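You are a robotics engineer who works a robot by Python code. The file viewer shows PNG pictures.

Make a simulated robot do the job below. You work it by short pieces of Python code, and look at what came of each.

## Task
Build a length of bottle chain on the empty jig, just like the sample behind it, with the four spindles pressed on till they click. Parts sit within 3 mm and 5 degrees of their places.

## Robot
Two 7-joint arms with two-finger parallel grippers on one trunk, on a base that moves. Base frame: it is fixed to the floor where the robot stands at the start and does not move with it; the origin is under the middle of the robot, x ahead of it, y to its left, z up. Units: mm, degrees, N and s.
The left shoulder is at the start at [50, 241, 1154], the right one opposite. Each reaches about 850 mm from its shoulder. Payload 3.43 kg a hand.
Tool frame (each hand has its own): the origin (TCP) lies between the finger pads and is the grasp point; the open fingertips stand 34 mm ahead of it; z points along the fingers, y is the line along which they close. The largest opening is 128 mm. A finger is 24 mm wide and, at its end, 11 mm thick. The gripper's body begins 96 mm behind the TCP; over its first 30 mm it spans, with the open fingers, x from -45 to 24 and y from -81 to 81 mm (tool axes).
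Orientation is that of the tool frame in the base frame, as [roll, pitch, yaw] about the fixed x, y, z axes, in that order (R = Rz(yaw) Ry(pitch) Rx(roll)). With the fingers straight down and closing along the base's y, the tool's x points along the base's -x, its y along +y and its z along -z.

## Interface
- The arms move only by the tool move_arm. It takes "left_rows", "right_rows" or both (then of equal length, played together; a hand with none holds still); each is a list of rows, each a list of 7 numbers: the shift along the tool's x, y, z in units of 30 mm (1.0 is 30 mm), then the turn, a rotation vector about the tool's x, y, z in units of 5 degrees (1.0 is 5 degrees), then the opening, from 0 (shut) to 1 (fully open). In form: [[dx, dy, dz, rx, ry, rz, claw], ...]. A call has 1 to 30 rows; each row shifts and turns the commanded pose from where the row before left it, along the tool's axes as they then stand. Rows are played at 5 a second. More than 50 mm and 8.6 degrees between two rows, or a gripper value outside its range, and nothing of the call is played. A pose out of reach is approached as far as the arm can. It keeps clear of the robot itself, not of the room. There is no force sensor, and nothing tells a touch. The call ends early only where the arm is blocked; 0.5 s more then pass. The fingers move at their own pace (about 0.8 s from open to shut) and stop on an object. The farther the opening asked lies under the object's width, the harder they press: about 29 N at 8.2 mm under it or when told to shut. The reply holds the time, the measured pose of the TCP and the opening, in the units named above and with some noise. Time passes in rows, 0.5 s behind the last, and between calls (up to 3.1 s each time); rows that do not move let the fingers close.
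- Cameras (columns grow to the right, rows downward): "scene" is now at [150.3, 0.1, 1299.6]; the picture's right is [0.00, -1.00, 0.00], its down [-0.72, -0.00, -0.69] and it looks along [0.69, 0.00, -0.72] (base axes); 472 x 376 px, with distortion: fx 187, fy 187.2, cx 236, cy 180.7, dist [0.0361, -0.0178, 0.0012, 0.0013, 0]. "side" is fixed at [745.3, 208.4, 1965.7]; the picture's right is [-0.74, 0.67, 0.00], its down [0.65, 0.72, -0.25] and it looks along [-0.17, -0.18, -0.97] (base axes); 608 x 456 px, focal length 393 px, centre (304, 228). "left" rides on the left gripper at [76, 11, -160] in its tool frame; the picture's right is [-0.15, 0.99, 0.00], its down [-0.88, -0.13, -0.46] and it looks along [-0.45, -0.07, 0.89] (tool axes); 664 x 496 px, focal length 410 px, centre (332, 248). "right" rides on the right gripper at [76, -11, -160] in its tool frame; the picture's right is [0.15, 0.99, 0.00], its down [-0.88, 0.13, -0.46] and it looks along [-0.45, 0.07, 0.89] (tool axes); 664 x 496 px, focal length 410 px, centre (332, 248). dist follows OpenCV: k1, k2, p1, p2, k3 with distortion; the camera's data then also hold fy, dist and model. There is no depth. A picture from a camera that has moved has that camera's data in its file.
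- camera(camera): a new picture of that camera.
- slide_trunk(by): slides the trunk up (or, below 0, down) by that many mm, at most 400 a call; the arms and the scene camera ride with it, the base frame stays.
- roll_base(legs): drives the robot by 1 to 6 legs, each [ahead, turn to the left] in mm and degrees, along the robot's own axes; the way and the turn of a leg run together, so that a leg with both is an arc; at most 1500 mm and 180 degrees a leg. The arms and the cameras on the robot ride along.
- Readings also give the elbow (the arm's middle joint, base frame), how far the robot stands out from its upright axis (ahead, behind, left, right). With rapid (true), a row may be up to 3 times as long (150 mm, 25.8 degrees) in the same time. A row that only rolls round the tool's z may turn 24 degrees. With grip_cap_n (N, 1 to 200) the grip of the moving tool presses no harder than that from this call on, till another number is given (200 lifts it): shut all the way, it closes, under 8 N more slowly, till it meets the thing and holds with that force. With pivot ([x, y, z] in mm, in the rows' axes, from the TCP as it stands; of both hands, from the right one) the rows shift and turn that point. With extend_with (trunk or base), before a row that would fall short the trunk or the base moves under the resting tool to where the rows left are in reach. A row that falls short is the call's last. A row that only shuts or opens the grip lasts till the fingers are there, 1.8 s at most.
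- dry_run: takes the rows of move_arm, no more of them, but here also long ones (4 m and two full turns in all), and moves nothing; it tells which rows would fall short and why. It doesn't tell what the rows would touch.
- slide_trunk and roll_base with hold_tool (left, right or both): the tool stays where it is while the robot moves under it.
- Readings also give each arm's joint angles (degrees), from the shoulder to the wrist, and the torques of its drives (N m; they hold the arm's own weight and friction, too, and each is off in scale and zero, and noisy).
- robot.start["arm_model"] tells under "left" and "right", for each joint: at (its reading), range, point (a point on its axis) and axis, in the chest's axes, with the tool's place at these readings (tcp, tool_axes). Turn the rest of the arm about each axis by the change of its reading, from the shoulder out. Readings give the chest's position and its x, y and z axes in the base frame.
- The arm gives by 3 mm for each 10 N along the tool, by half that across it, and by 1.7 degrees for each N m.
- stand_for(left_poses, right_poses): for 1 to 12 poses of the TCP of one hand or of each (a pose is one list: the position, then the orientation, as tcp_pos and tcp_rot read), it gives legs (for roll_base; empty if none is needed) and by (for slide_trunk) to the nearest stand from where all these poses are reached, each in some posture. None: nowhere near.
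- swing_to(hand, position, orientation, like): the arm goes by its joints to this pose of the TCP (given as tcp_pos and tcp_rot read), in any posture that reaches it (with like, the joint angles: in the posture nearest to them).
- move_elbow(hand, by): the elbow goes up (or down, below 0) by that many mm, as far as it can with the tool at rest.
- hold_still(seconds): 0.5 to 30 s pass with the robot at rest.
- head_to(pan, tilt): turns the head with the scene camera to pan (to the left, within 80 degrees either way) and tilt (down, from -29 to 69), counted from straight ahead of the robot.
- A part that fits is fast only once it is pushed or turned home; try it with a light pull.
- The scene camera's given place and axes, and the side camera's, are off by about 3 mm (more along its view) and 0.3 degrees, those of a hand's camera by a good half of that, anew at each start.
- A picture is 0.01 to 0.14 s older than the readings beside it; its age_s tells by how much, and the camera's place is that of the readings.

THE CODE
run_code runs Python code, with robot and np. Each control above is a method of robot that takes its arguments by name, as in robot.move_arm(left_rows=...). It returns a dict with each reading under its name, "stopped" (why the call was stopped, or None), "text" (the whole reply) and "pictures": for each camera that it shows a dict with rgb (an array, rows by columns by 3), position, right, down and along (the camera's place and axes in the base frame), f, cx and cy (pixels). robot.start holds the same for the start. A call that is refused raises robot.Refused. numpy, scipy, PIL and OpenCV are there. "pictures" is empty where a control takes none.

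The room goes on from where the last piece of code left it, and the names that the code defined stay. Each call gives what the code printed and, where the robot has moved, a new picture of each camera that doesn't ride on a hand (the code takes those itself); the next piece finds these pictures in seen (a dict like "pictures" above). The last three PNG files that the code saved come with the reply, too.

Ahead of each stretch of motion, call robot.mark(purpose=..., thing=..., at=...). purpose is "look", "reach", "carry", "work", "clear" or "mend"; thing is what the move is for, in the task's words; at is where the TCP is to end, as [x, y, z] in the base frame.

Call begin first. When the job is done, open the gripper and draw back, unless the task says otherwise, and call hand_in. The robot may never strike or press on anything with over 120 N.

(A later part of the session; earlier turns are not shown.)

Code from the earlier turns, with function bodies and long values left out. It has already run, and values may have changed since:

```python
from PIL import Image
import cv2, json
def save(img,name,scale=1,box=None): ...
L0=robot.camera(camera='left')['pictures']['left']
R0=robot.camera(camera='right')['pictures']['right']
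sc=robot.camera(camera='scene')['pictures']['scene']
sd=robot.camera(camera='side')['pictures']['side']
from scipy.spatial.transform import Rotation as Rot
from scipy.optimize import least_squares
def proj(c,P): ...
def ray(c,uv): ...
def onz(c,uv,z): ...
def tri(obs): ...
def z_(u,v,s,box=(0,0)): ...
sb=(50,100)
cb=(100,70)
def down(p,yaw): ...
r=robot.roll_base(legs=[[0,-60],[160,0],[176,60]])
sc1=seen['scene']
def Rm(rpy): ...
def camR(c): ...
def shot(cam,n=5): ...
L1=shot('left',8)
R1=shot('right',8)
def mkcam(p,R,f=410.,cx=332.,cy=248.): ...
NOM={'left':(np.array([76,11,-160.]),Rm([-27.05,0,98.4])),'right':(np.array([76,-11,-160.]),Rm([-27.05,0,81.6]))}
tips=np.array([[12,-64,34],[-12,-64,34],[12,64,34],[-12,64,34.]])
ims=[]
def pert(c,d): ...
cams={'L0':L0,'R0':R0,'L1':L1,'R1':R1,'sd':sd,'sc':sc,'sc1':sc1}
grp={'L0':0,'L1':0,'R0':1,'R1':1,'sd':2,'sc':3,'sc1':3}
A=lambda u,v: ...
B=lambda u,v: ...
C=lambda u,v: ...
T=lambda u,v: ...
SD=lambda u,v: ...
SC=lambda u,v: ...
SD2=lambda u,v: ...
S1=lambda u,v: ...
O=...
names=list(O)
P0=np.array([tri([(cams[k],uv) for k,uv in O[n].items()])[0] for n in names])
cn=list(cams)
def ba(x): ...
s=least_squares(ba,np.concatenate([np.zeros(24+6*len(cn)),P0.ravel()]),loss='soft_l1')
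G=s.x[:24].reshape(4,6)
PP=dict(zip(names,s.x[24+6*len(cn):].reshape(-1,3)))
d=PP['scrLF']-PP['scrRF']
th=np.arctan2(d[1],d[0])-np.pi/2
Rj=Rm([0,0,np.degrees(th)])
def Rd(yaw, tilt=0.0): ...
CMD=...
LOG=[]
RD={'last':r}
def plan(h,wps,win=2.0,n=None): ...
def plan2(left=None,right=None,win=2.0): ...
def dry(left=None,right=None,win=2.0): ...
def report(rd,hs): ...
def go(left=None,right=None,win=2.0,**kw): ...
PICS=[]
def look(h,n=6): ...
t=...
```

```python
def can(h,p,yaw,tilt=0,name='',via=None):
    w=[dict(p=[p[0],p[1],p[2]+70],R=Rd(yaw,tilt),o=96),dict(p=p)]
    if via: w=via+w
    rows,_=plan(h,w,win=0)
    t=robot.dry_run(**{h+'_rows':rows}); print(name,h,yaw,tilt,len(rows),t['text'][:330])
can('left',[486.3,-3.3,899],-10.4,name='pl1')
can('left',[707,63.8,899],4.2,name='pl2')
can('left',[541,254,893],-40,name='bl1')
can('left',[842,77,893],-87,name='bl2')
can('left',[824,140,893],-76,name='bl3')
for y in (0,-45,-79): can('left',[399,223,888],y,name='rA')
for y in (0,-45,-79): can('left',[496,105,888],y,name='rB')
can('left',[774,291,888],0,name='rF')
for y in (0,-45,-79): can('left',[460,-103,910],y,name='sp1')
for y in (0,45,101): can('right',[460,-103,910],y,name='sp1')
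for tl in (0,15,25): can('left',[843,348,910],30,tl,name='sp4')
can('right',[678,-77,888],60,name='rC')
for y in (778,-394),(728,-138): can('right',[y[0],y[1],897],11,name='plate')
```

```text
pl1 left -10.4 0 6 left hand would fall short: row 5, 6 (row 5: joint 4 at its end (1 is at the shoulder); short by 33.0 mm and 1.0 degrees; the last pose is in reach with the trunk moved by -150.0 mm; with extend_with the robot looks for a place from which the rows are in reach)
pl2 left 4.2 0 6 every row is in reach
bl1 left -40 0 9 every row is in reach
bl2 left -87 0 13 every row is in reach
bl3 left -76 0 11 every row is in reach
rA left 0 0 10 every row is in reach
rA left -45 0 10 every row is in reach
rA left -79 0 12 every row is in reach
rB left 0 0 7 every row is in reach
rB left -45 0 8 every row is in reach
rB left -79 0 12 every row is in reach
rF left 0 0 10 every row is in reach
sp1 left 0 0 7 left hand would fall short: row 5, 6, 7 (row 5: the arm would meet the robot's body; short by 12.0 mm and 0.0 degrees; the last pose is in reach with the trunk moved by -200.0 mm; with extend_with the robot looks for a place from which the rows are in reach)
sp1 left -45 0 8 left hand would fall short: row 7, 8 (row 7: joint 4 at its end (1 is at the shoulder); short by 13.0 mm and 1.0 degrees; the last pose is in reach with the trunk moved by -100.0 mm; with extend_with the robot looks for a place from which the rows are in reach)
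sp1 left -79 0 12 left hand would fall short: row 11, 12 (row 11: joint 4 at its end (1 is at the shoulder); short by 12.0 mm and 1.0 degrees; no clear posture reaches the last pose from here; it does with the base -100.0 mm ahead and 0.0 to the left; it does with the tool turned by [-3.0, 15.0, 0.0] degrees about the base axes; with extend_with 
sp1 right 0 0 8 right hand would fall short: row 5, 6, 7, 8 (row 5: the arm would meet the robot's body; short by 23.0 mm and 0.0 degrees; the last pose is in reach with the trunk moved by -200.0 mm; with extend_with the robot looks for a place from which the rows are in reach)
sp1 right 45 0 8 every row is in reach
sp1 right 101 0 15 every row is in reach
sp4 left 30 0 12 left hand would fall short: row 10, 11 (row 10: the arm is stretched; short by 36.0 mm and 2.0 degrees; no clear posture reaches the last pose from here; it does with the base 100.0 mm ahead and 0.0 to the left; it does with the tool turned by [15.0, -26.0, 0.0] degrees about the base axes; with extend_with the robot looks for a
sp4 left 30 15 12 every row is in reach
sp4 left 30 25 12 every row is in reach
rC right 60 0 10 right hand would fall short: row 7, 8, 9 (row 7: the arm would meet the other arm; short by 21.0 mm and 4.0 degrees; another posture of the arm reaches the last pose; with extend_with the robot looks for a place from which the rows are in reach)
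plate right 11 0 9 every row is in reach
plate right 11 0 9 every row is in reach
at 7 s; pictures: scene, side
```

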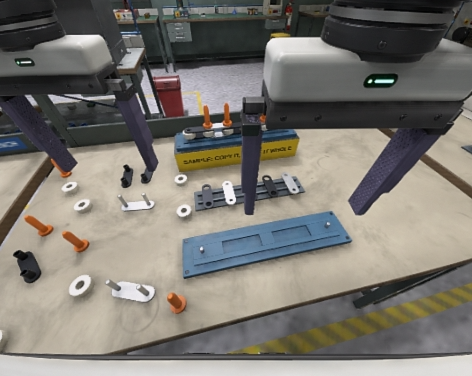

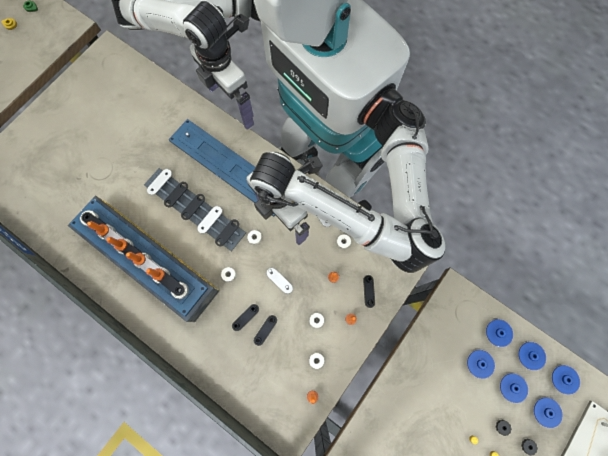

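```python
TH=11.04; Uj=np.array([np.cos(np.radians(TH)),np.sin(np.radians(TH)),0]); Vj=np.array([-Uj[1],Uj[0],0])
JP=[np.array([559.9,-142.05,0])-Vj*63.5*i for i in range(6)]
print(np.array(JP))
park=[dict(p=[600,-690,1050],R=Rd(40))]
def can2(p,yaw,tilt=0,name='',up=70):
    P=plan2(left=[dict(p=[p[0],p[1],p[2]+up],R=Rd(yaw,tilt),o=96,t=14),dict(p=p)],right=park+[dict(t=6)],win=0)
    t=robot.dry_run(**{h+'_rows':v[0] for h,v in P.items()}); print(name,yaw,tilt,t['text'][:330])
for tl in (-8,-12,-16): can2([486.3,-3.3,899],-10.4,tl,'pl1')
Z=lambda p,z:np.array([p[0],p[1],z])
can2(Z((JP[3]+JP[4])/2,915),11,0,'pocketR')
can2(Z((JP[1]+JP[2])/2,915),11,-12,'pocketL')
can2(Z((JP[5]+JP[4])/2,915),11,0,'bushR')
can2(Z((JP[0]+JP[1])/2,915),11,0,'bushL')
for y in (11,-34,-79):
    for i in (0,4,5): can2(Z(JP[i],910),y,0,'roller%d'%i)
can2(Z(JP[4],950),-79,15,'sp'); can2(Z(JP[4],950),-79,0,'sp')
```

```text
[[ 559.9  -142.05    0.  ]
 [ 572.06 -204.37    0.  ]
 [ 584.22 -266.7     0.  ]
 [ 596.38 -329.02    0.  ]
 [ 608.54 -391.35    0.  ]
 [ 620.7  -453.67    0.  ]]
pl1 -10.4 -8 right hand would fall short: row 8, 9, 10 (row 8: joint 6, 7 at its end (1 is at the shoulder); short by 26.0 mm and 3.0 degrees; another posture of the arm reaches the last pose; with extend_with the robot looks for a place from which the rows are in reach)
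pl1 -10.4 -12 right hand would fall short: row 8, 9, 10 (row 8: joint 6, 7 at its end (1 is at the shoulder); short by 26.0 mm and 3.0 degrees; another posture of the arm reaches the last pose; with extend_with the robot looks for a place from which the rows are in reach)
pl1 -10.4 -16 right hand would fall short: row 8, 9, 10 (row 8: joint 6, 7 at its end (1 is at the shoulder); short by 26.0 mm and 3.0 degrees; another posture of the arm reaches the last pose; with extend_with the robot looks for a place from which the rows are in reach)
pocketR 11 0 right hand would fall short: row 8, 9, 10 (row 8: joint 6, 7 at its end (1 is at the shoulder); short by 26.0 mm and 3.0 degrees; another posture of the arm reaches the last pose; with extend_with the robot looks for a place from which the rows are in reach)
pocketL 11 -12 right hand would fall short: row 8, 9, 10 (row 8: joint 6, 7 at its end (1 is at the shoulder); short by 26.0 mm and 3.0 degrees; another posture of the arm reaches the last pose; with extend_with the robot looks for a place from which the rows are in reach)
bushR 11 0 left hand would fall short: row 14, 15 (row 14: the arm would meet the robot's body; short by 26.0 mm and 1.0 degrees; no clear posture reaches the last pose from here; it does with the tool turned by [-15.0, -3.0, 0.0] degrees about the base axes; with extend_with the robot looks for a place from which the rows are in reach)
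ri
bushL 11 0 right hand would fall short: row 8, 9, 10 (row 8: joint 6, 7 at its end (1 is at the shoulder); short by 26.0 mm and 3.0 degrees; another posture of the arm reaches the last pose; with extend_with the robot looks for a place from which the rows are in reach)
roller0 11 0 right hand would fall short: row 8, 9, 10 (row 8: joint 6, 7 at its end (1 is at the shoulder); short by 26.0 mm and 3.0 degrees; another posture of the arm reaches the last pose; with extend_with the robot looks for a place from which the rows are in reach)
roller4 11 0 right hand would fall short: row 8, 9, 10 (row 8: joint 6, 7 at its end (1 is at the shoulder); short by 26.0 mm and 3.0 degrees; another posture of the arm reaches the last pose; with extend_with the robot looks for a place from which the rows are in reach)
roller5 11 0 left hand would fall short: row 13, 14, 15 (row 13: the arm would meet the robot's body; short by 25.0 mm and 1.0 degrees; no clear posture reaches the last pose from here; it does with the tool turned by [-29.0, -6.0, 0.0] degrees about the base axes; with extend_with the robot looks for a place from which the rows are in reach
roller0 -34 0 right hand would fall short: row 8, 9, 10 (row 8: joint 6, 7 at its end (1 is at the shoulder); short by 26.0 mm and 3.0 degrees; another posture of the arm reaches the last pose; with extend_with the robot looks for a place from which the rows are in reach)
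roller4 -34 0 right hand would fall short: row 8, 9, 10 (row 8: joint 6, 7 at its end (1 is at the shoulder); short by 26.0 mm and 3.0 degrees; another posture of the arm reaches the last pose; with extend_with the robot looks for a place from which the rows are in reach)
roller5 -34 0 left hand would fall short: row 13, 14, 15 (row 13: the arm would meet the robot's body; short by 25.0 mm and 2.0 degrees; no clear posture reaches the last pose from here; it does with the tool turned by [-15.0, -3.0, 0.0] degrees about the base axes; with extend_with the robot looks for a place from which the rows are in reach
roller0 -79 0 right hand would fall short: row 8, 9, 10 (row 8: joint 6, 7 at its end (1 is at the shoulder); short by 26.0 mm and 3.0 degrees; another posture of the arm reaches the last pose; with extend_with the robot looks for a place from which the rows are in reach)
roller4 -79 0 right hand would fall short: row 8, 9, 10 (row 8: joint 6, 7 at its end (1 is at the shoulder); short by 26.0 mm and 3.0 degrees; another posture of the arm reaches the last pose; with extend_with the robot looks for a place from which the rows are in reach)
roller5 -79 0 left hand would fall short: row 13, 14, 15 (row 13: the arm would meet the robot's body; short by 24.0 mm and 4.0 degrees; no clear posture reaches the last pose from here; it does with the tool turned by [-15.0, -3.0, 0.0] degrees about the base axes; with extend_with the robot looks for a place from which the rows are in reach
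sp -79 15 right hand would fall short: row 8, 9, 10 (row 8: joint 6, 7 at its end (1 is at the shoulder); short by 26.0 mm and 3.0 degrees; another posture of the arm reaches the last pose; with extend_with the robot looks for a place from which the rows are in reach)
sp -79 0 left hand would fall short: row 15 (row 15: the arm would meet the robot's body; short by 5.0 mm and 0.0 degrees; another posture of the arm reaches the last pose; with extend_with the robot looks for a place from which the rows are in reach)
right hand would fall short: row 8, 9, 10 (row 8: joint 6, 7 at its end (1 is at the sh
at 7 s; pictures: scene, side
```

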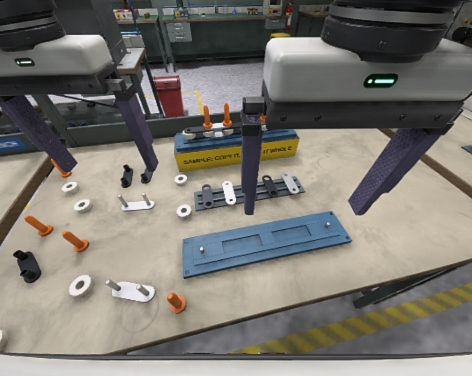

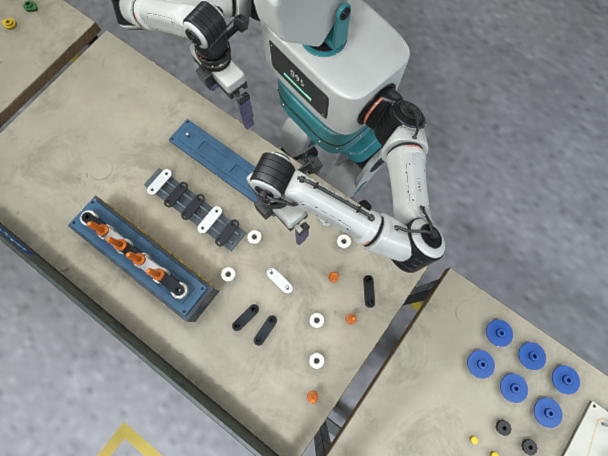

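```python
for p,y in [([520,-620,1080],-0.6),([520,-600,1100],-0.6),([540,-620,1050],-15),([480,-600,1100],-0.6)]:
    print(p,y,end=' '); dry(right=[dict(p=p,R=Rd(y))])
park=[dict(p=[520,-600,1100],R=Rd(-0.6))]
can2([486.3,-3.3,899],-10.4,-10,'pl1')
can2(Z((JP[3]+JP[4])/2,915),11,0,'pocketR')
can2(Z(JP[4],915),11,0,'bushR by one bush',up=80)
can2(Z(JP[3],960),11,0,'sp',up=60)
```

```text
[520, -620, 1080] -0.6 9 rows: every row is in reach
[520, -600, 1100] -0.6 9 rows: every row is in reach
[540, -620, 1050] -15 9 rows: every row is in reach
[480, -600, 1100] -0.6 9 rows: right hand would fall short: row 8, 9 (row 8: joint 1, 6 at its end (1 is at the shoulder); short by 12.0 mm and 0.0 degrees; another posture of the arm reaches the last pose; with extend_with the robot looks for a place from which the rows are in reach)
pl1 -10.4 -10 every row is in reach
pocketR 11 0 every row is in reach
bushR by one bush 11 0 every row is in reach
sp 11 0 every row is in reach
at 7 s; pictures: scene, side
```

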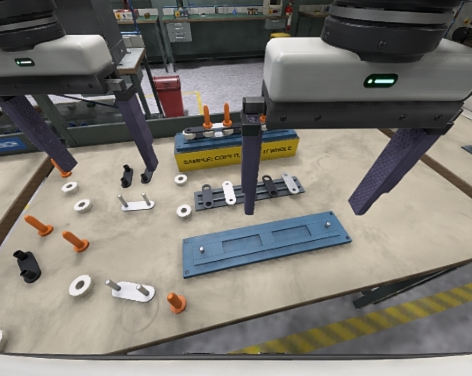

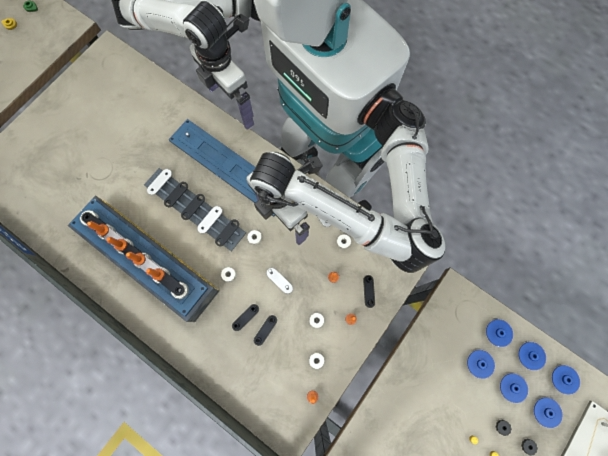

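```python
robot.mark(purpose='reach',thing='pin link',at=[707,64,899])
rd=go(left=[dict(p=[707,63.8,1000],R=Rd(4.2),o=96),dict(p=[707,63.8,950],v=30)],right=[dict(p=[540,-610,1070],R=Rd(-0.6))])
c=look('left'); cr=look('right')
save(c['rgb'],'a.png',2); save(cr['rgb'],'b.png',2); save(seen['scene']['rgb'] if False else shot('scene',4)['rgb'],'c.png',8,(160,90,320,220))
```

```text
left cmd [707.   63.8 950. ] read-cmd [ 0.7 -0.7 -0.3] rot [ 0.08  0.31 -0.2 ] open 96.1 
   q [98.0, 54.2, -94.9, 98.3, 95.0, -91.2, 48.5] tau [12.67, 1.19, 7.03, -0.27, 0.07, -0.04, -0.3] elbow [479.9, 258.6, 1179.8]
right cmd [ 540. -610. 1070.] read-cmd [ 0.5 -2.3  0.5] rot [ 0.2 -0.   0. ] open 128.1 
   q [107.3, 84.3, -76.7, 119.9, -72.0, 115.1, -140.1] tau [6.84, -3.28, 5.23, -1.22, 0.0, 0.01, 0.06] elbow [319.9, -768.2, 1172.2]
t 9.0 stopped None chest [229.2, -219.0, 1153.0]
at 9 s; pictures: scene, side, a.png, b.png, c.png
```

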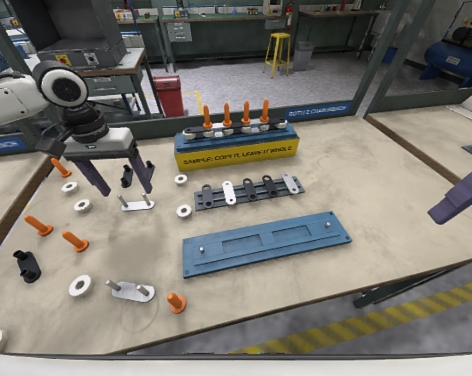

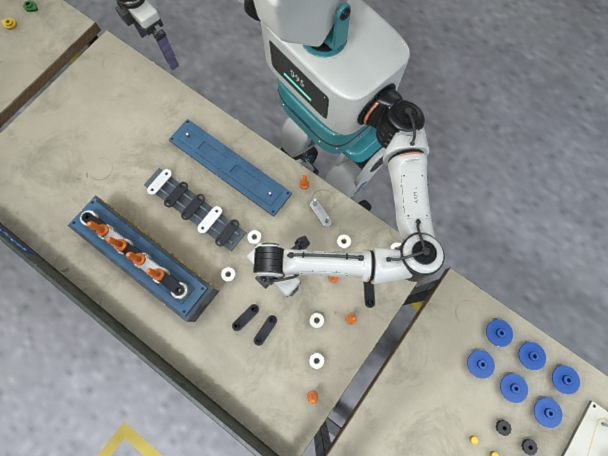

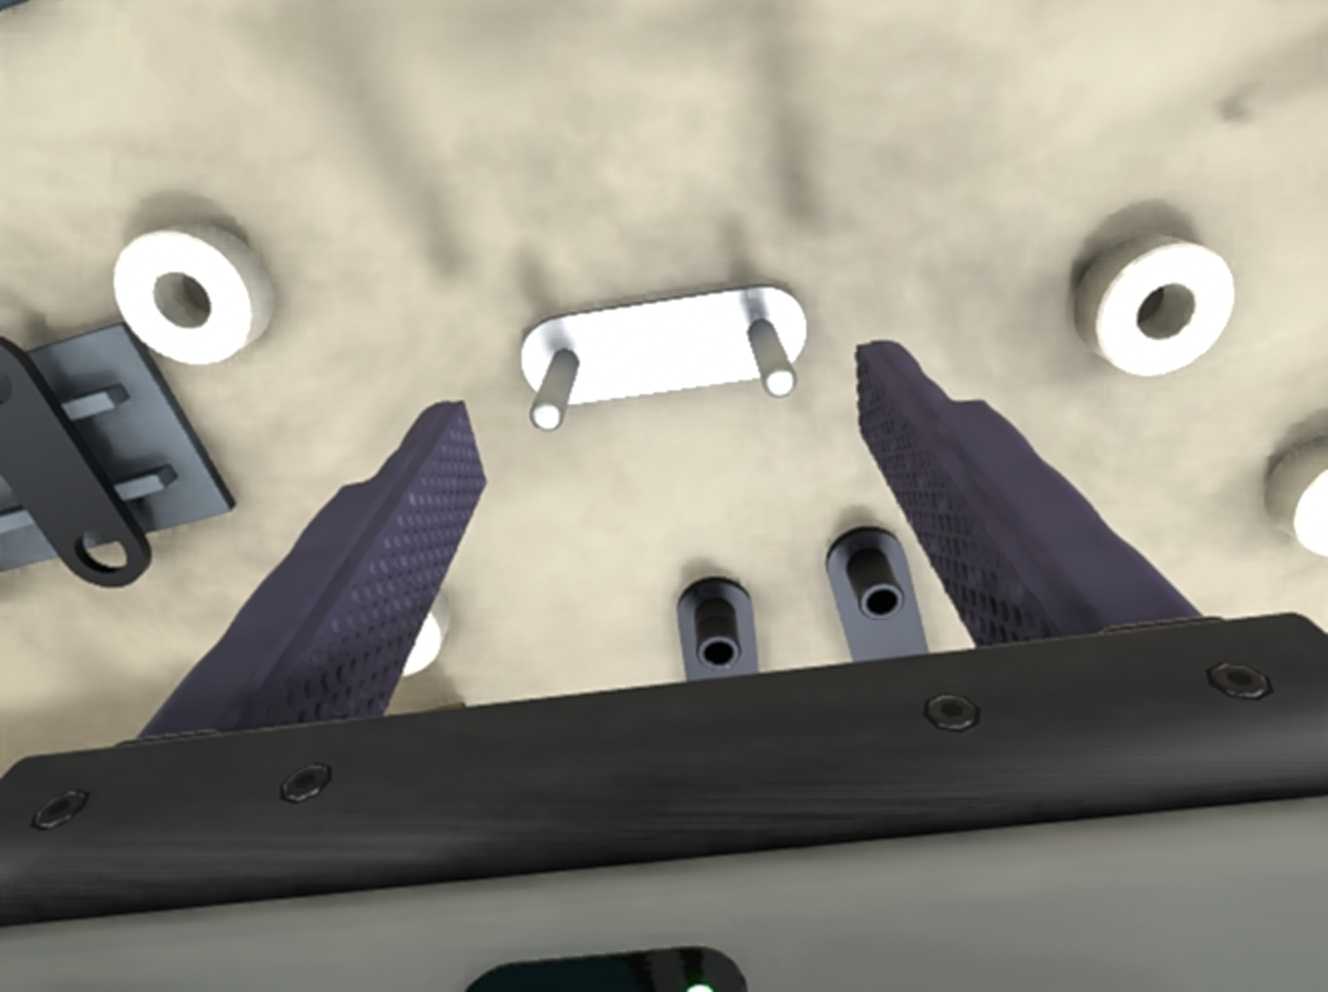

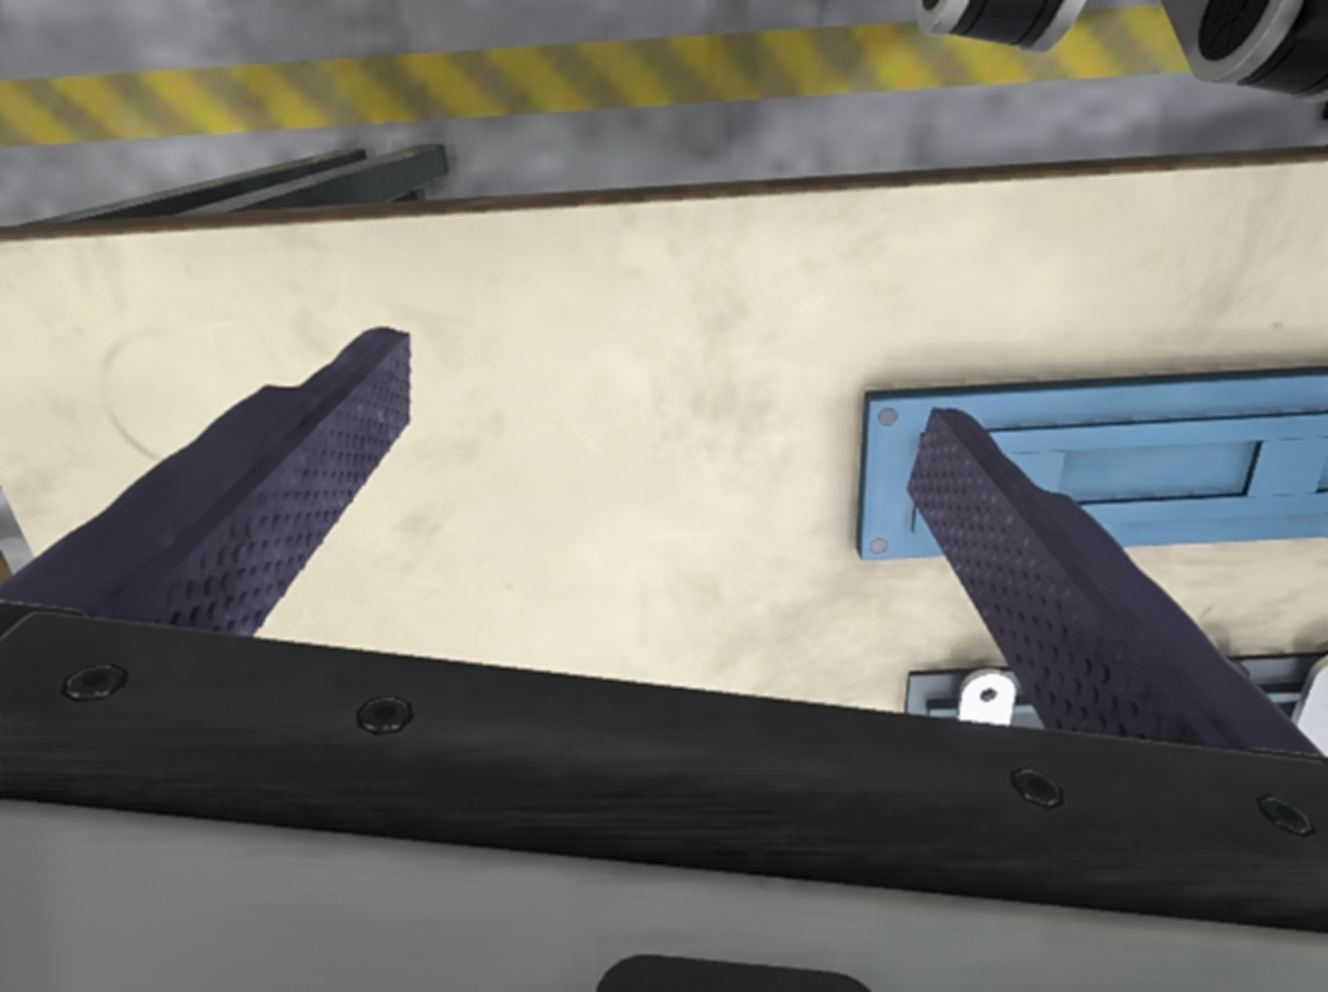

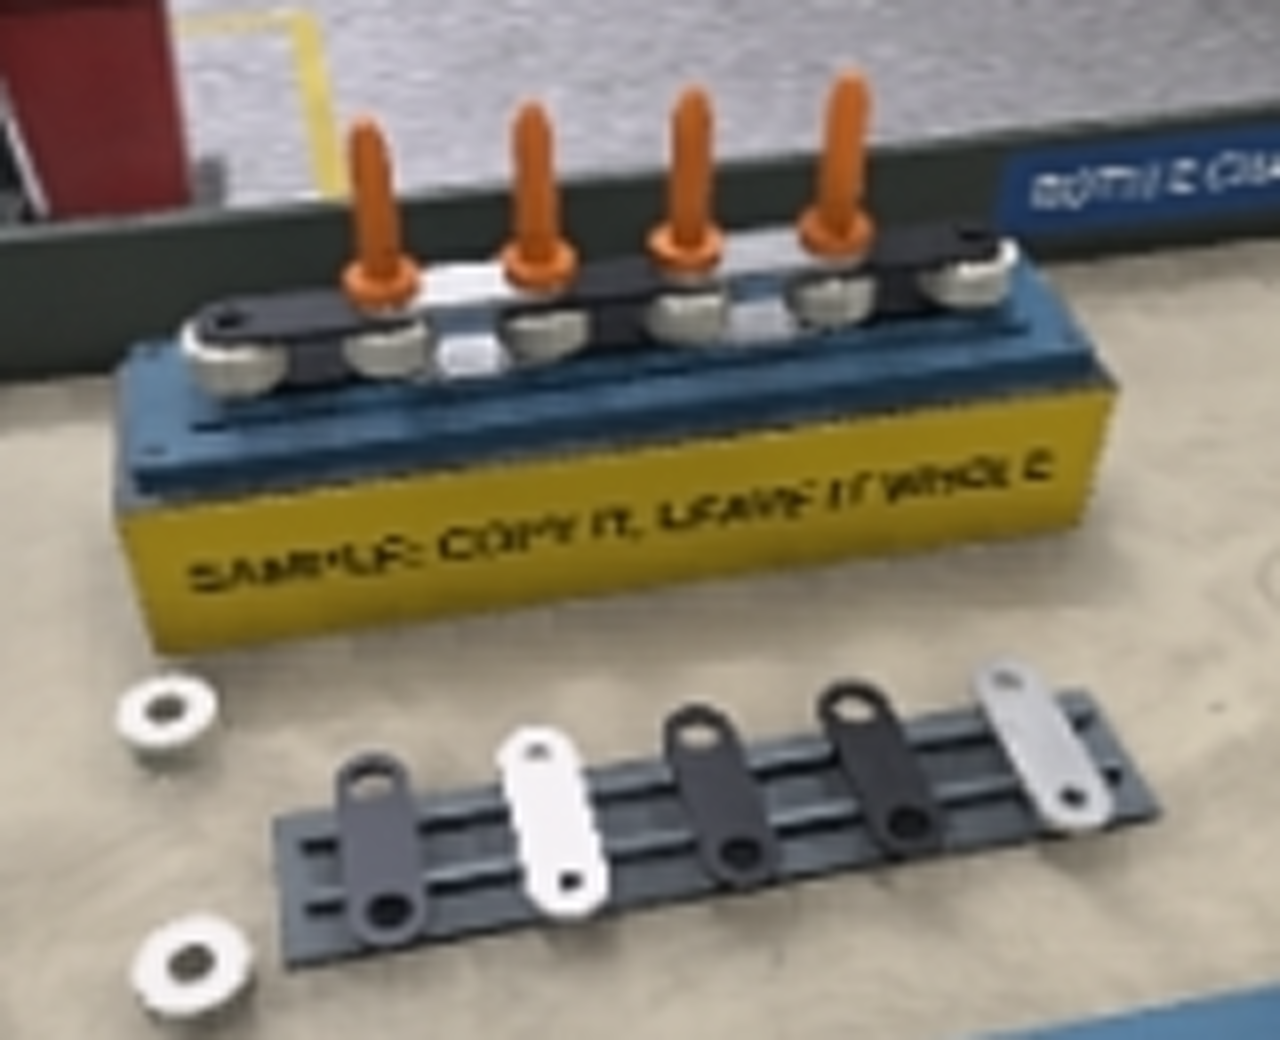

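```python
L2=c; R2=cr
save(c['rgb'],'a.png',9,(250,130,415,225)); save(c['rgb'],'b.png',10,(325,250,475,350)); save(c['rgb'],'c.png',7,(0,95,150,305))
```

```text
at 9 s; pictures: a.png, b.png, c.png
```

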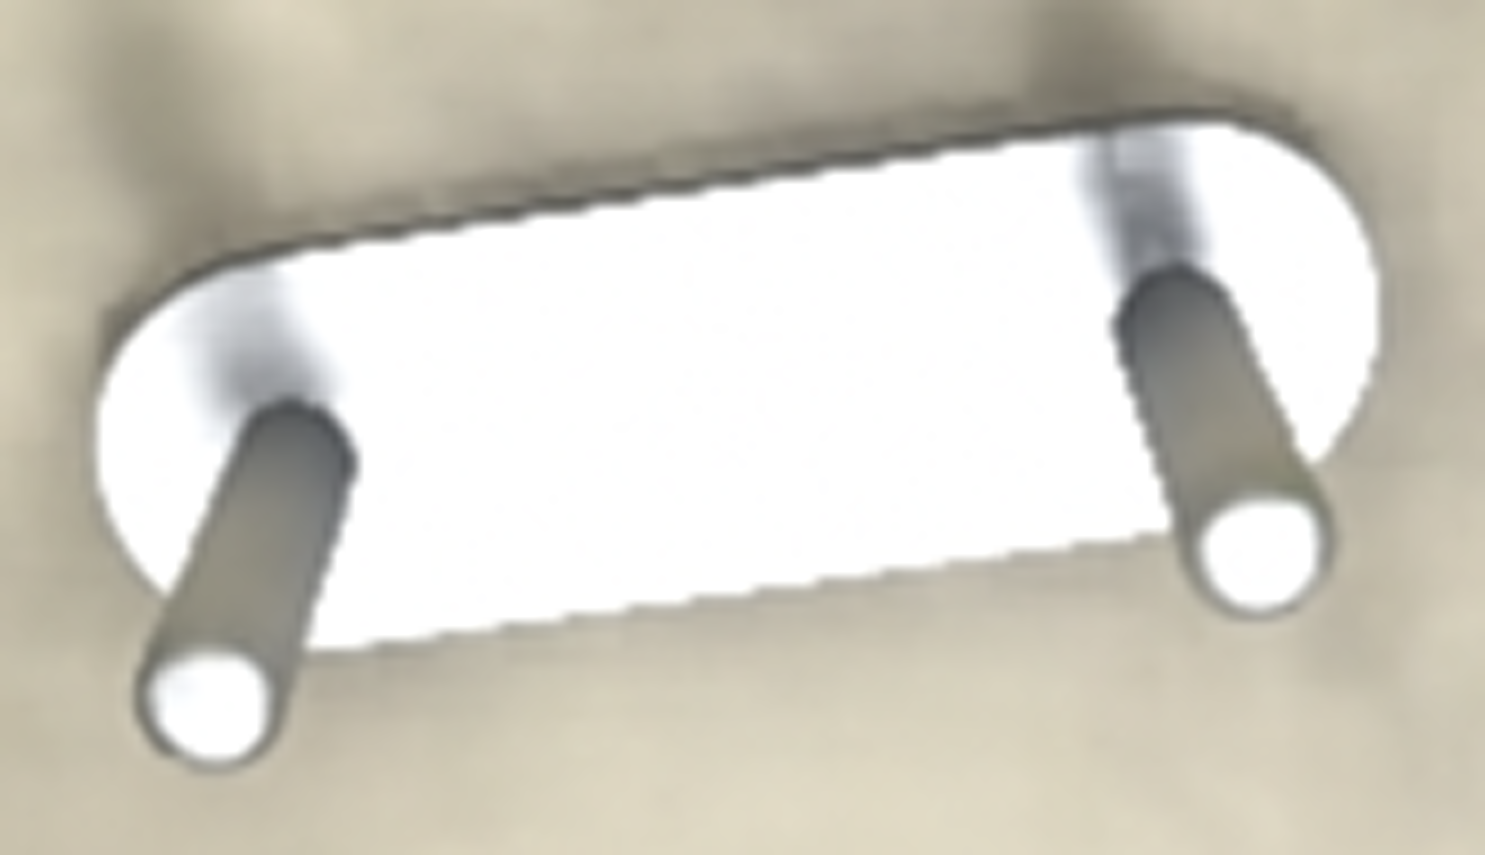

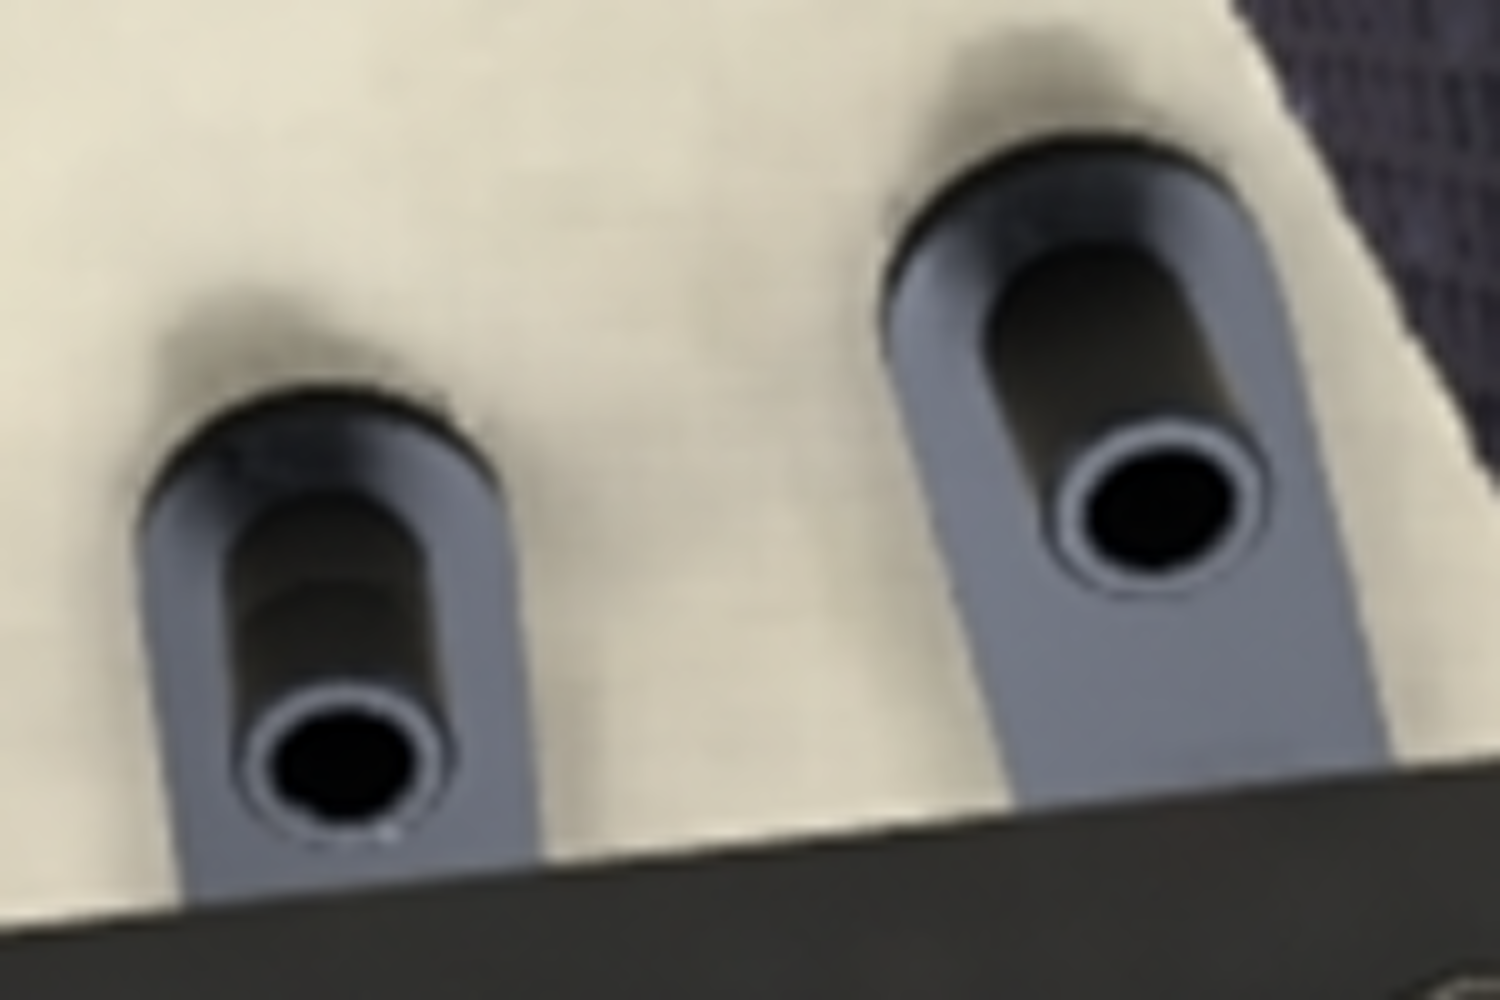

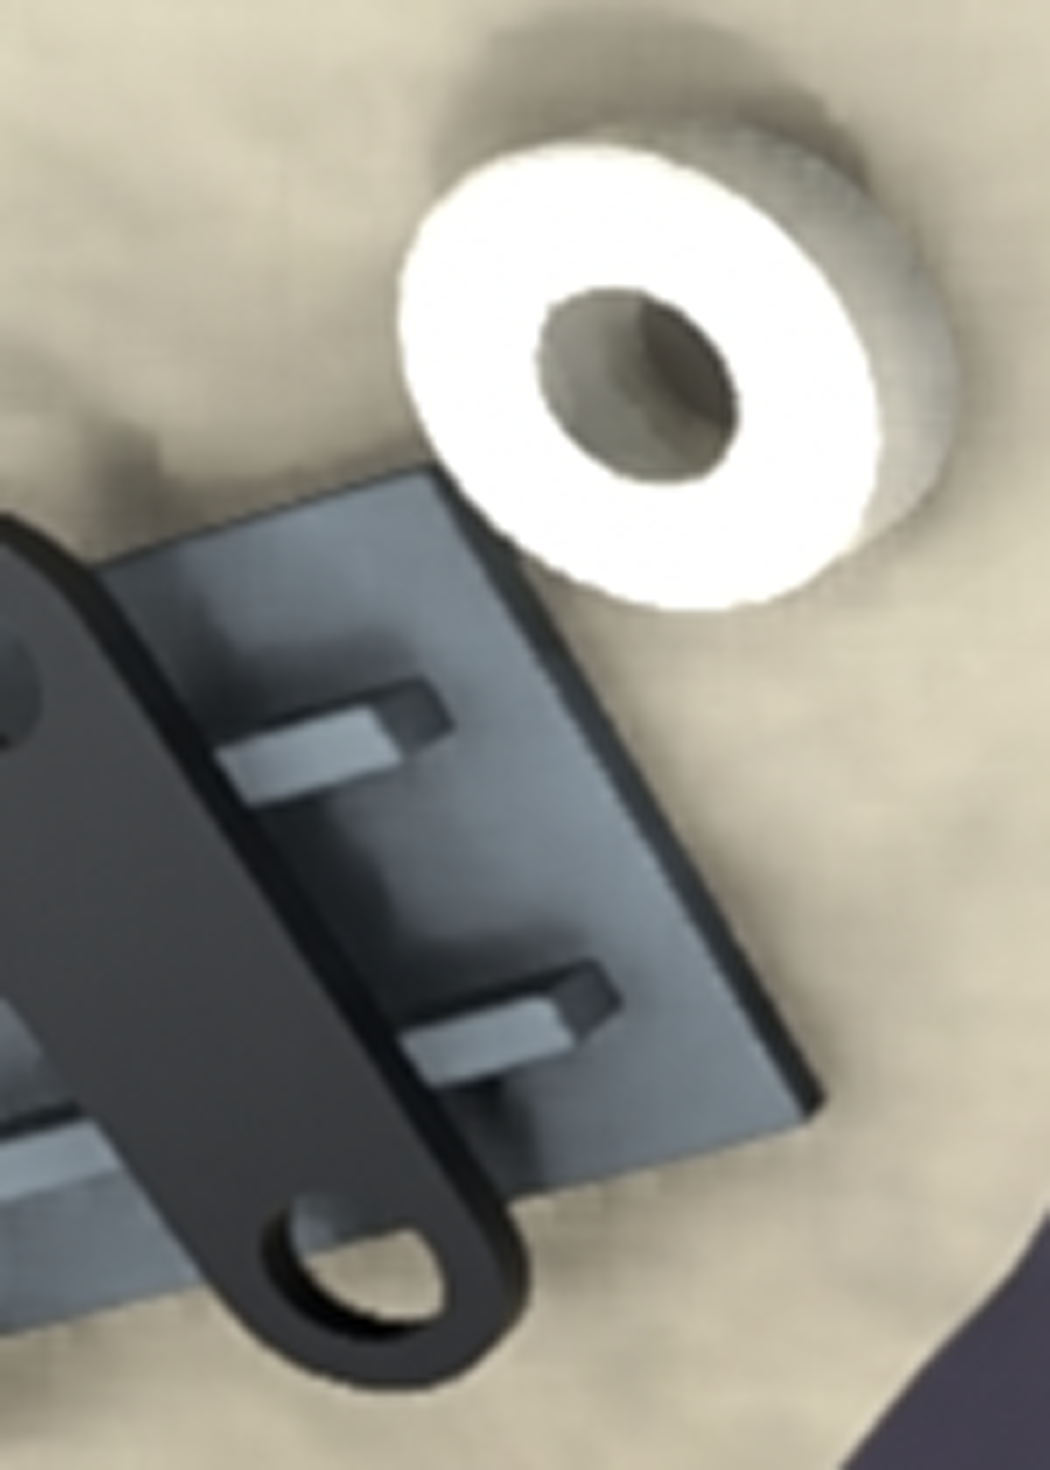

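```python
src=r'''
import numpy as np, cv2
from scipy.spatial.transform import Rotation as Rot
from scipy.ndimage import map_coordinates
H=31.75
D=dict(t=4.,pw=14.,pww=14.,pr=4.,ph=51.,ptr=3.2,br=7.5,bi=5.,bh=26.,rr=20.,ri=8.3,rh=17.,kr=8.5,wr=4.7,fr=16.,fh=6.,sr=8.,sh=69.,str=4.,
       jb=12.,jr=16.,jph=32.,jw=45.,jl=204.75,scr=4.5,scx=196.,scy=36.,sch=12.5,rw=26.5,rl=180.,pkw=14.8,pkl=47.)
def circ(x,y,z,r,n,a0=0,a1=2*np.pi):
    a=a0+(a1-a0)*(np.arange(n)+.5)/n
    N=np.stack([np.cos(a),np.sin(a),0*a],1)
    return np.array([x,y,z])+r*N, np.stack([-np.sin(a),np.cos(a),0*a],1), N
def seg(p,q,n,out):
    p=np.array(p,float);q=np.array(q,float); s=((np.arange(n)+.5)/n)[:,None]; t=(q-p)/np.linalg.norm(q-p)
    return p+s*(q-p), np.tile(t,(n,1)), np.tile(np.array(out,float),(n,1))
def cat(L): return tuple(np.concatenate([l[i] for l in L]) for i in range(3))
def stad(r,z): return cat([circ(H,0,z,r,30,-np.pi/2,np.pi/2),seg([H,r,z],[-H,r,z],40,[0,1,0]),circ(-H,0,z,r,30,np.pi/2,1.5*np.pi),seg([-H,-r,z],[H,-r,z],40,[0,-1,0])])
def rect(x0,x1,y0,y1,z,st=3.,nx=None,ny=None):
    return cat([seg([x0,y0,z],[x1,y0,z],nx,[0,-1,0]),seg([x1,y0,z],[x1,y1,z],ny,[1,0,0]),seg([x1,y1,z],[x0,y1,z],nx,[0,1,0]),seg([x0,y1,z],[x0,y0,z],ny,[-1,0,0])])
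def sil(x,y,r,z0,z1,n,C):
    d=C[:2]-[x,y]; L=np.linalg.norm(d); a=np.arctan2(d[1],d[0]); b=np.arccos(min(r/L,1)); out=[]
    for s in (1,-1):
        e=np.array([np.cos(a+s*b),np.sin(a+s*b),0]); out.append(seg(np.array([x,y,z0])+r*e,np.array([x,y,z1])+r*e,n,e))
    return cat(out)
# contour: (P,T,N), polarity (+1: brighter on the inside, against N; -1 darker; 0 any), facing (+1 only where N faces the camera, -1 only where it faces away), tag
def contours(typ,d,C):
    L=[]
    if typ=='pin':
        L.append((stad(d['pww'],d['t']),1,0,'plate'))
        for s,x in (('a',-H),('b',H)):
            L.append((circ(x,0,d['ph'],d['ptr'],28),1,0,'top'+s)); L.append((sil(x,0,d['pr'],d['t']+2,d['ph']-3,24,C),0,0,'sil'+s)); L.append((circ(x,0,d['t'],d['pr'],20),-1,1,'foot'+s))
    if typ=='bush':
        L.append((stad(d['pw'],d['t']),0,-1,'plate')); L.append((stad(d['pw'],0),0,1,'plateb'))
        for s,x in (('a',-H),('b',H)):
            L.append((circ(x,0,d['bh'],d['bi'],36),-1,0,'top'+s)); L.append((sil(x,0,d['br'],d['t']+2,d['bh']-3,14,C),-1,0,'sil'+s)); L.append((circ(x,0,d['t'],d['br'],28),-1,1,'foot'+s))
    if typ=='roller':
        L.append((circ(0,0,d['rh'],d['rr'],100),1,0,'top')); L.append((circ(0,0,d['rh'],d['ri'],50),-1,0,'hole'))
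    if typ=='dark':
        L.append((stad(d['pw'],d['t']),0,-1,'plate')); L.append((stad(d['pw'],0),0,1,'plateb'))
        for s,x in (('a',-H),('b',H)): L.append((circ(x,0,d['t'],d['kr'],40),0,0,'hole'+s))
    if typ=='bright':
        L.append((stad(d['pww'],d['t']),1,0,'plate'))
        for s,x in (('a',-H),('b',H)): L.append((circ(x,0,d['t'],d['wr'],30),-1,0,'hole'+s))
    if typ=='spindle':
        L.append((circ(0,0,d['fh'],d['fr'],80),0,-1,'flange')); L.append((circ(0,0,d['fh'],d['fr'],80),1,1,'flangen'))
        L.append((sil(0,0,d['sr'],d['fh']+3,d['sh']-16,30,C),0,0,'sil')); L.append((circ(0,0,d['sh'],d['str'],30),1,1,'top')); L.append((circ(0,0,d['fh'],d['sr'],36),-1,1,'foot'))
    if typ=='jig':
        L.append((rect(-d['jl'],d['jl'],-d['jw'],d['jw'],d['jb'],nx=130,ny=30),0,-1,'base'))
        L.append((rect(-d['jl'],d['jl'],-d['jw'],d['jw'],d['jb'],nx=130,ny=30),1,1,'basen'))
        L.append((rect(-d['jl'],d['jl'],-d['jw'],d['jw'],0,nx=130,ny=30),-1,1,'baseb'))
        L.append((rect(-d['rl'],d['rl'],-d['rw'],d['rw'],d['jr'],nx=120,ny=18),1,1,'raise'))
        for sx in (-1,1):
            for sy in (-1,1): L.append((circ(sx*d['scx'],sy*d['scy'],d['sch'],d['scr'],24),0,0,'screw'))
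            L.append((rect(sx*2*H-d['pkl'],sx*2*H+d['pkl'],-d['pkw'],d['pkw'],d['jr'],nx=40,ny=14),-1,-1,'pocket%d'%sx))
            L.append((circ(sx*5*H,0,d['jph'],d['ptr'],28),1,0,'jtop%d'%sx)); L.append((sil(sx*5*H,0,d['pr'],d['jr']+1,d['jph']-2,10,C),0,0,'jsil%d'%sx))
    return L
def solids(typ,d):
    st=lambda r,z0,z1,h=0:[('c',-H,0,r,z0,z1,h),('c',H,0,r,z0,z1,h),('b',[-H+h,-r,z0],[H-h,r,z1])]+([('b',[-H,h*.7,z0],[H,r,z1]),('b',[-H,-r,z0],[H,-h*.7,z1])] if h else [])
    if typ=='pin': return st(d['pw'],0,d['t'])+[('c',x,0,d['pr'],d['t'],d['ph'],0) for x in (-H,H)]
    if typ=='bush': return st(d['pw'],0,d['t'],d['bi'])+[('c',x,0,d['br'],d['t'],d['bh'],d['bi']) for x in (-H,H)]
    if typ=='roller': return [('c',0,0,d['rr'],0,d['rh'],d['ri'])]
    if typ=='dark': return st(d['pw'],0,d['t'],d['kr'])
    if typ=='bright': return st(d['pw'],0,d['t'],d['wr'])
    if typ=='spindle': return [('c',0,0,d['fr'],0,d['fh'],0),('c',0,0,d['sr'],0,d['sh']-10,0),('c',0,0,d['str']+1.5,0,d['sh'],0)]
    if typ=='jig': return [('c',x,0,d['pr'],d['jr'],d['jph'],0) for x in (-5*H,5*H)]
    if typ=='hand':
        o=d['o']/2; L=[('b',[-45,-90,-200],[25.5,90,-95])]
        for s in (-1,1):
            for (w,th,z0,z1) in ((13,13,-100,34.8),(14,21,-100,14),(16,24,-100,-30)):
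                y=sorted([s*(o-.3),s*(o+th)]); L.append(('b',[-w,y[0],z0],[w,y[1],z1]))
        return L
def hit(P,C,S,m):
    V=C-P; out=np.zeros(len(P),bool); Ln=np.linalg.norm(V,axis=1); V=V/Ln[:,None]; V=np.where(np.abs(V)<1e-9,1e-9,V)
    for s in S:
        if s[0]=='b':
            t1=(np.array(s[1])-m-P)/V; t2=(np.array(s[2])+m-P)/V
            a=np.minimum(t1,t2).max(1); b=np.maximum(t1,t2).min(1); out|=(b>np.maximum(a,1.5+max(m,0)*3))&(a<Ln)
        else:
            _,x,y,r,z0,z1,h=s; t1=(z0-P[:,2])/V[:,2]; t2=(z1-P[:,2])/V[:,2]
            a=np.maximum(np.minimum(t1,t2),1.5); b=np.maximum(t1,t2); q=P[:,:2]-[x,y]; v=V[:,:2]
            t=np.clip(-(q*v).sum(1)/(v*v).sum(1),a,np.maximum(a,b)); dist=lambda t:np.linalg.norm(q+v*t[:,None],axis=1)
            out|=(b>a)&(dist(t)<r+m)&(np.maximum(dist(a),dist(b))>h-m)
    return out
def poseR(p): return Rot.from_euler('xyz',p[3:6],degrees=True).as_matrix()
def prj(cp,cR,P):
    Q=(P-cp)@cR; return np.stack([332+410*Q[:,0]/Q[:,2],248+410*Q[:,1]/Q[:,2]],1)
def campose(c,g):
    R=np.stack([c['right'],c['down'],c['along']],1); u,_,vt=np.linalg.svd(R); R=u@vt
    return c['position']+R@g[:3], R@Rot.from_rotvec(np.radians(g[3:6])).as_matrix()
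def points(typ,pose,d,cp):
    R=poseR(pose); C=R.T@(cp-pose[:3]); L=contours(typ,d,C)
    return np.concatenate([l[0][0] for l in L])@R.T+pose[:3]
def measure(c,cp,cR,name,objs,d,search,occl,skip=(),thr=6):
    typ,pose=objs[name]; R=poseR(pose); C=R.T@(cp-pose[:3]); L=contours(typ,d,C)
    P,T,N=cat([l[0] for l in L]); rep=lambda j:np.concatenate([[l[j]]*len(l[0][0]) for l in L])
    pol,fac,tag=rep(1),rep(2),rep(3); V=C-P; V/=np.linalg.norm(V,axis=1)[:,None]; fd=(V*N).sum(1)
    ok=(fac==0)|(fac*fd>0.0)
    if typ=='jig': ok&=~(np.isin(tag,['basen','baseb','raise','pocket-1','pocket1'])&(np.abs(fd)<.15))
    for s in skip: ok&=~np.char.startswith(tag,s)
    ok&=~hit(P,C,solids(typ,d),-0.25)
    Pw=P@R.T+pose[:3]
    for (t2,p2,R2,d2) in occl:
        ok&=~hit((Pw-p2)@R2,R2.T@(cp-p2),solids(t2,d2),0.8)
    uv=prj(cp,cR,Pw); t=prj(cp,cR,Pw+.1*T@R.T)-uv; t/=np.linalg.norm(t,axis=1)[:,None]; n=np.stack([t[:,1],-t[:,0]],1)
    n*=np.sign(((prj(cp,cR,Pw+.1*N@R.T)-uv)*n).sum(1))[:,None]
    ok&=(uv[:,0]>4)&(uv[:,0]<660)&(uv[:,1]>4)&(uv[:,1]<492)&(((Pw-cp)@cR)[:,2]>20)
    idx=np.where(ok)[0]
    if len(idx)==0: return None
    if 'sm' not in c: c['sm']=cv2.GaussianBlur(c['f32'] if 'f32' in c else c['rgb'].astype(np.float32),(0,0),.5)
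    ss=np.arange(-search-1,search+1.01,.25); pr=0
    for k in (-.7,0,.7):
        q=uv[idx,None]+ss[None,:,None]*n[idx,None]+k*t[idx,None]-.5
        pr=pr+np.stack([map_coordinates(c['sm'][...,j],[q[...,1],q[...,0]],order=1,mode='nearest') for j in range(3)],-1)/3
    g=pr[:,4:]-pr[:,:-4]; s2=ss[2:-2]; mag=np.sqrt((g**2).mean(-1)); lum=g.mean(-1); p=pol[idx,None]
    mag=np.where((p==0)|(p*lum<0),mag,0)
    pk=np.zeros_like(mag,bool); pk[:,1:-1]=(mag[:,1:-1]>=mag[:,:-2])&(mag[:,1:-1]>mag[:,2:])
    sc=np.where(pk,mag*np.exp(-.5*(s2/(search*.8))**2),0); j=sc.argmax(1); i=np.arange(len(idx)); m=mag[i,j]
    w=np.zeros(len(idx)); s=np.zeros(len(idx))
    for k in range(-3,4):
        jj=np.clip(j+k,0,len(s2)-1); ww=np.maximum(mag[i,jj]-.6*m,0); w+=ww; s+=ww*s2[jj]
    good=(sc[i,j]>0)&(m>thr); s=s/np.maximum(w,1e-9)
    return dict(idx=idx[good],q=(uv[idx]+s[:,None]*n[idx])[good],n=n[idx][good],w=np.minimum(m[good]/25,1),tag=tag[idx][good],vis=idx)
'''
open('vis.py','w').write(src)
exec(src)
GM={'left':np.array([1.0,-.8,.3,.15,-.1,0]),'right':np.array([-.66,1.2,.26,-.1,0,-.08])}
MOUNT={h:[NOM[h][0].copy(),NOM[h][1].copy()] for h in NOM}   # nominal mount that the camera data go with
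def cam_of(c): return campose(c,GM[c['name']]+c.setdefault('d',np.zeros(6)))
def mount(h):
    p,R=MOUNT[h]; g=GM[h]; return p+R@g[:3],R@Rot.from_rotvec(np.radians(g[3:])).as_matrix()
def tool_of(c):
    cp,cR=cam_of(c); mp,mR=mount(c['name']); R=cR@mR.T; return cp-R@mp,R
def occluders(c,objs,name):
    tp,tR=tool_of(c); L=[('hand',tp,tR,{'o':c.get('o') or c['rd'][c['name']+'_opening']})]
    for k,(t,p) in objs.items():
        if k!=name and (t=='jig' or objs[name][0]=='jig' or np.linalg.norm(p[:2]-objs[name][1][:2])<170): L.append((t,p[:3],poseR(p),D))
    return L
def fit(views,free,sched=(4,2.5,1.5,1.5),prior=None,skip={},quiet=False,sig=0.35):
    """views: list of (picture, objs dict, names to use). free: list of (array_or_dict,key,prior sigma or None)"""
    x0=np.array([a[k] for a,k,s in free],float)
    if prior is not None: x0=np.array([x if p is None else p for x,p in zip(x0,prior)])
    for search in sched:
        M=[]
        for c,objs,names in views:
            cp,cR=cam_of(c)
            for nm in names:
                m=measure(c,cp,cR,nm,objs,D,search,occluders(c,objs,nm),skip.get(nm,()))
                if m is not None and len(m['idx'])>4: M.append((c,objs,nm,m))
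        def res(c,objs,nm,m):
            cp,cR=cam_of(c); return ((prj(cp,cR,points(*objs[nm],D,cp)[m['idx']])-m['q'])*m['n']).sum(1)
        Js=[];rs=[]
        for c,objs,nm,m in M:
            r0=res(c,objs,nm,m); J=np.zeros((len(r0),len(free)))
            for j,(a,k,s) in enumerate(free):
                if a is D or a is objs[nm][1] or a is c['d'] or a is GM[c['name']]:
                    a[k]+=.01; J[:,j]=(res(c,objs,nm,m)-r0)/.01; a[k]-=.01
            Js.append(J); rs.append(r0)
        J=np.vstack(Js); r=np.concatenate(rs); w0=np.concatenate([m['w'] for *_,m in M])
        x=np.array([a[k] for a,k,s in free],float); pw=np.array([1/(s or 100)**2 for a,k,s in free]); dx=np.zeros(len(free))
        for it in range(12):
            e=r+J@dx; sc=max(.3,search*.35*.75**it); w=w0/(1+(e/sc)**2)/sig**2/4
            A=J.T@(J*w[:,None])+np.diag(pw); dx=-np.linalg.solve(A,J.T@(w*r)+pw*(x-x0))
        for (a,k,s),v in zip(free,dx): a[k]+=v
    if not quiet:
        for c,objs,nm,m in M:
            e=res(c,objs,nm,m); print(c.get('id'),nm,len(e),'rms %.2f'%np.sqrt(np.mean(np.minimum(e**2,1))),' '.join('%s:%d/%+.2f'%(t,(m['tag']==t).sum(),np.median(e[m['tag']==t])) for t in dict.fromkeys(m['tag'])))
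    return np.sqrt(np.diag(np.linalg.inv(A)))
def overlay(c,objs,names=None,box=None,s=4,fn='a.png'):
    cp,cR=cam_of(c); names=names or list(objs); U=[]
    for nm in names:
        m=measure(c,cp,cR,nm,objs,D,1.5,occluders(c,objs,nm))
        if m is not None: U.append(prj(cp,cR,points(*objs[nm],D,cp)[m['vis']]))
    U=np.vstack(U)
    if box is None: box=(max(0,int(U[:,0].min())-15),max(0,int(U[:,1].min())-15),min(664,int(U[:,0].max())+15),min(496,int(U[:,1].max())+15))
    s=min(1500/(box[2]-box[0]),1100/(box[3]-box[1]),10); s=max(1,int(s))
    im=cv2.resize(c['rgb'][box[1]:box[3],box[0]:box[2]],None,fx=s,fy=s,interpolation=cv2.INTER_CUBIC)
    for u in U: cv2.circle(im,(int(((u[0]-box[0])*s-.5)*16),int(((u[1]-box[1])*s-.5)*16)),(16 if s<5 else 24),(255,0,0) ,-1,cv2.LINE_AA,4)
    Image.fromarray(im).save(fn)
def link(a,b,z): d=b-a; return np.array([(a[0]+b[0])/2,(a[1]+b[1])/2,z,0,0,np.degrees(np.arctan2(d[1],d[0]))])
ZT=851.5
at=lambda p,z:np.array([p[0],p[1],z,0,0,0.])
OB={'jig':('jig',np.r_[((JP[0]+JP[5])/2)[:2],ZT,0,0,TH+90]),'pl1':('pin',link(PP['pl1a'],PP['pl1b'],ZT)),'pl2':('pin',link(PP['pl2a'],PP['pl2b'],ZT)),
 'bl1':('bush',link(PP['bl1a'],PP['bl1b'],ZT)),'bl2':('bush',link(PP['bl2a'],PP['bl2a']+[63.4,3.3,0],ZT)),'bl3':('bush',link(PP['bl3a'],PP['bl3b'],ZT))}
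for k in 'ABCDEF': OB['r'+k]=('roller',at(PP['r'+k],ZT))
for k,p in (('sp1',PP['sp1']),('sp2',PP['sp2']),('sp3',[631.4,275.5]),('sp4',[843,349])): OB[k]=('spindle',at(p,ZT))
k3=link(PP['k3a'],PP['k3b'],865.5); step=(PP['w1a']-PP['k3a'])/4
for i,(k,t) in enumerate((('k3','dark'),('w2','bright'),('k2','dark'),('k1','dark'),('w1','bright'))): OB[k]=(t,k3+np.r_[step[:2]*i,0,0,0,0])
for i,(c,h) in enumerate(((L0,'left'),(R0,'right'),(L1,'left'),(R1,'right'))): c['name']=h; c['o']=128; c['id']='s%d'%i
overlay(L2,OB,fn='a.png'); overlay(L1,OB,fn='b.png'); overlay(R1,OB,fn='c.png')
```

```text
at 9 s; pictures: a.png, b.png, c.png
```

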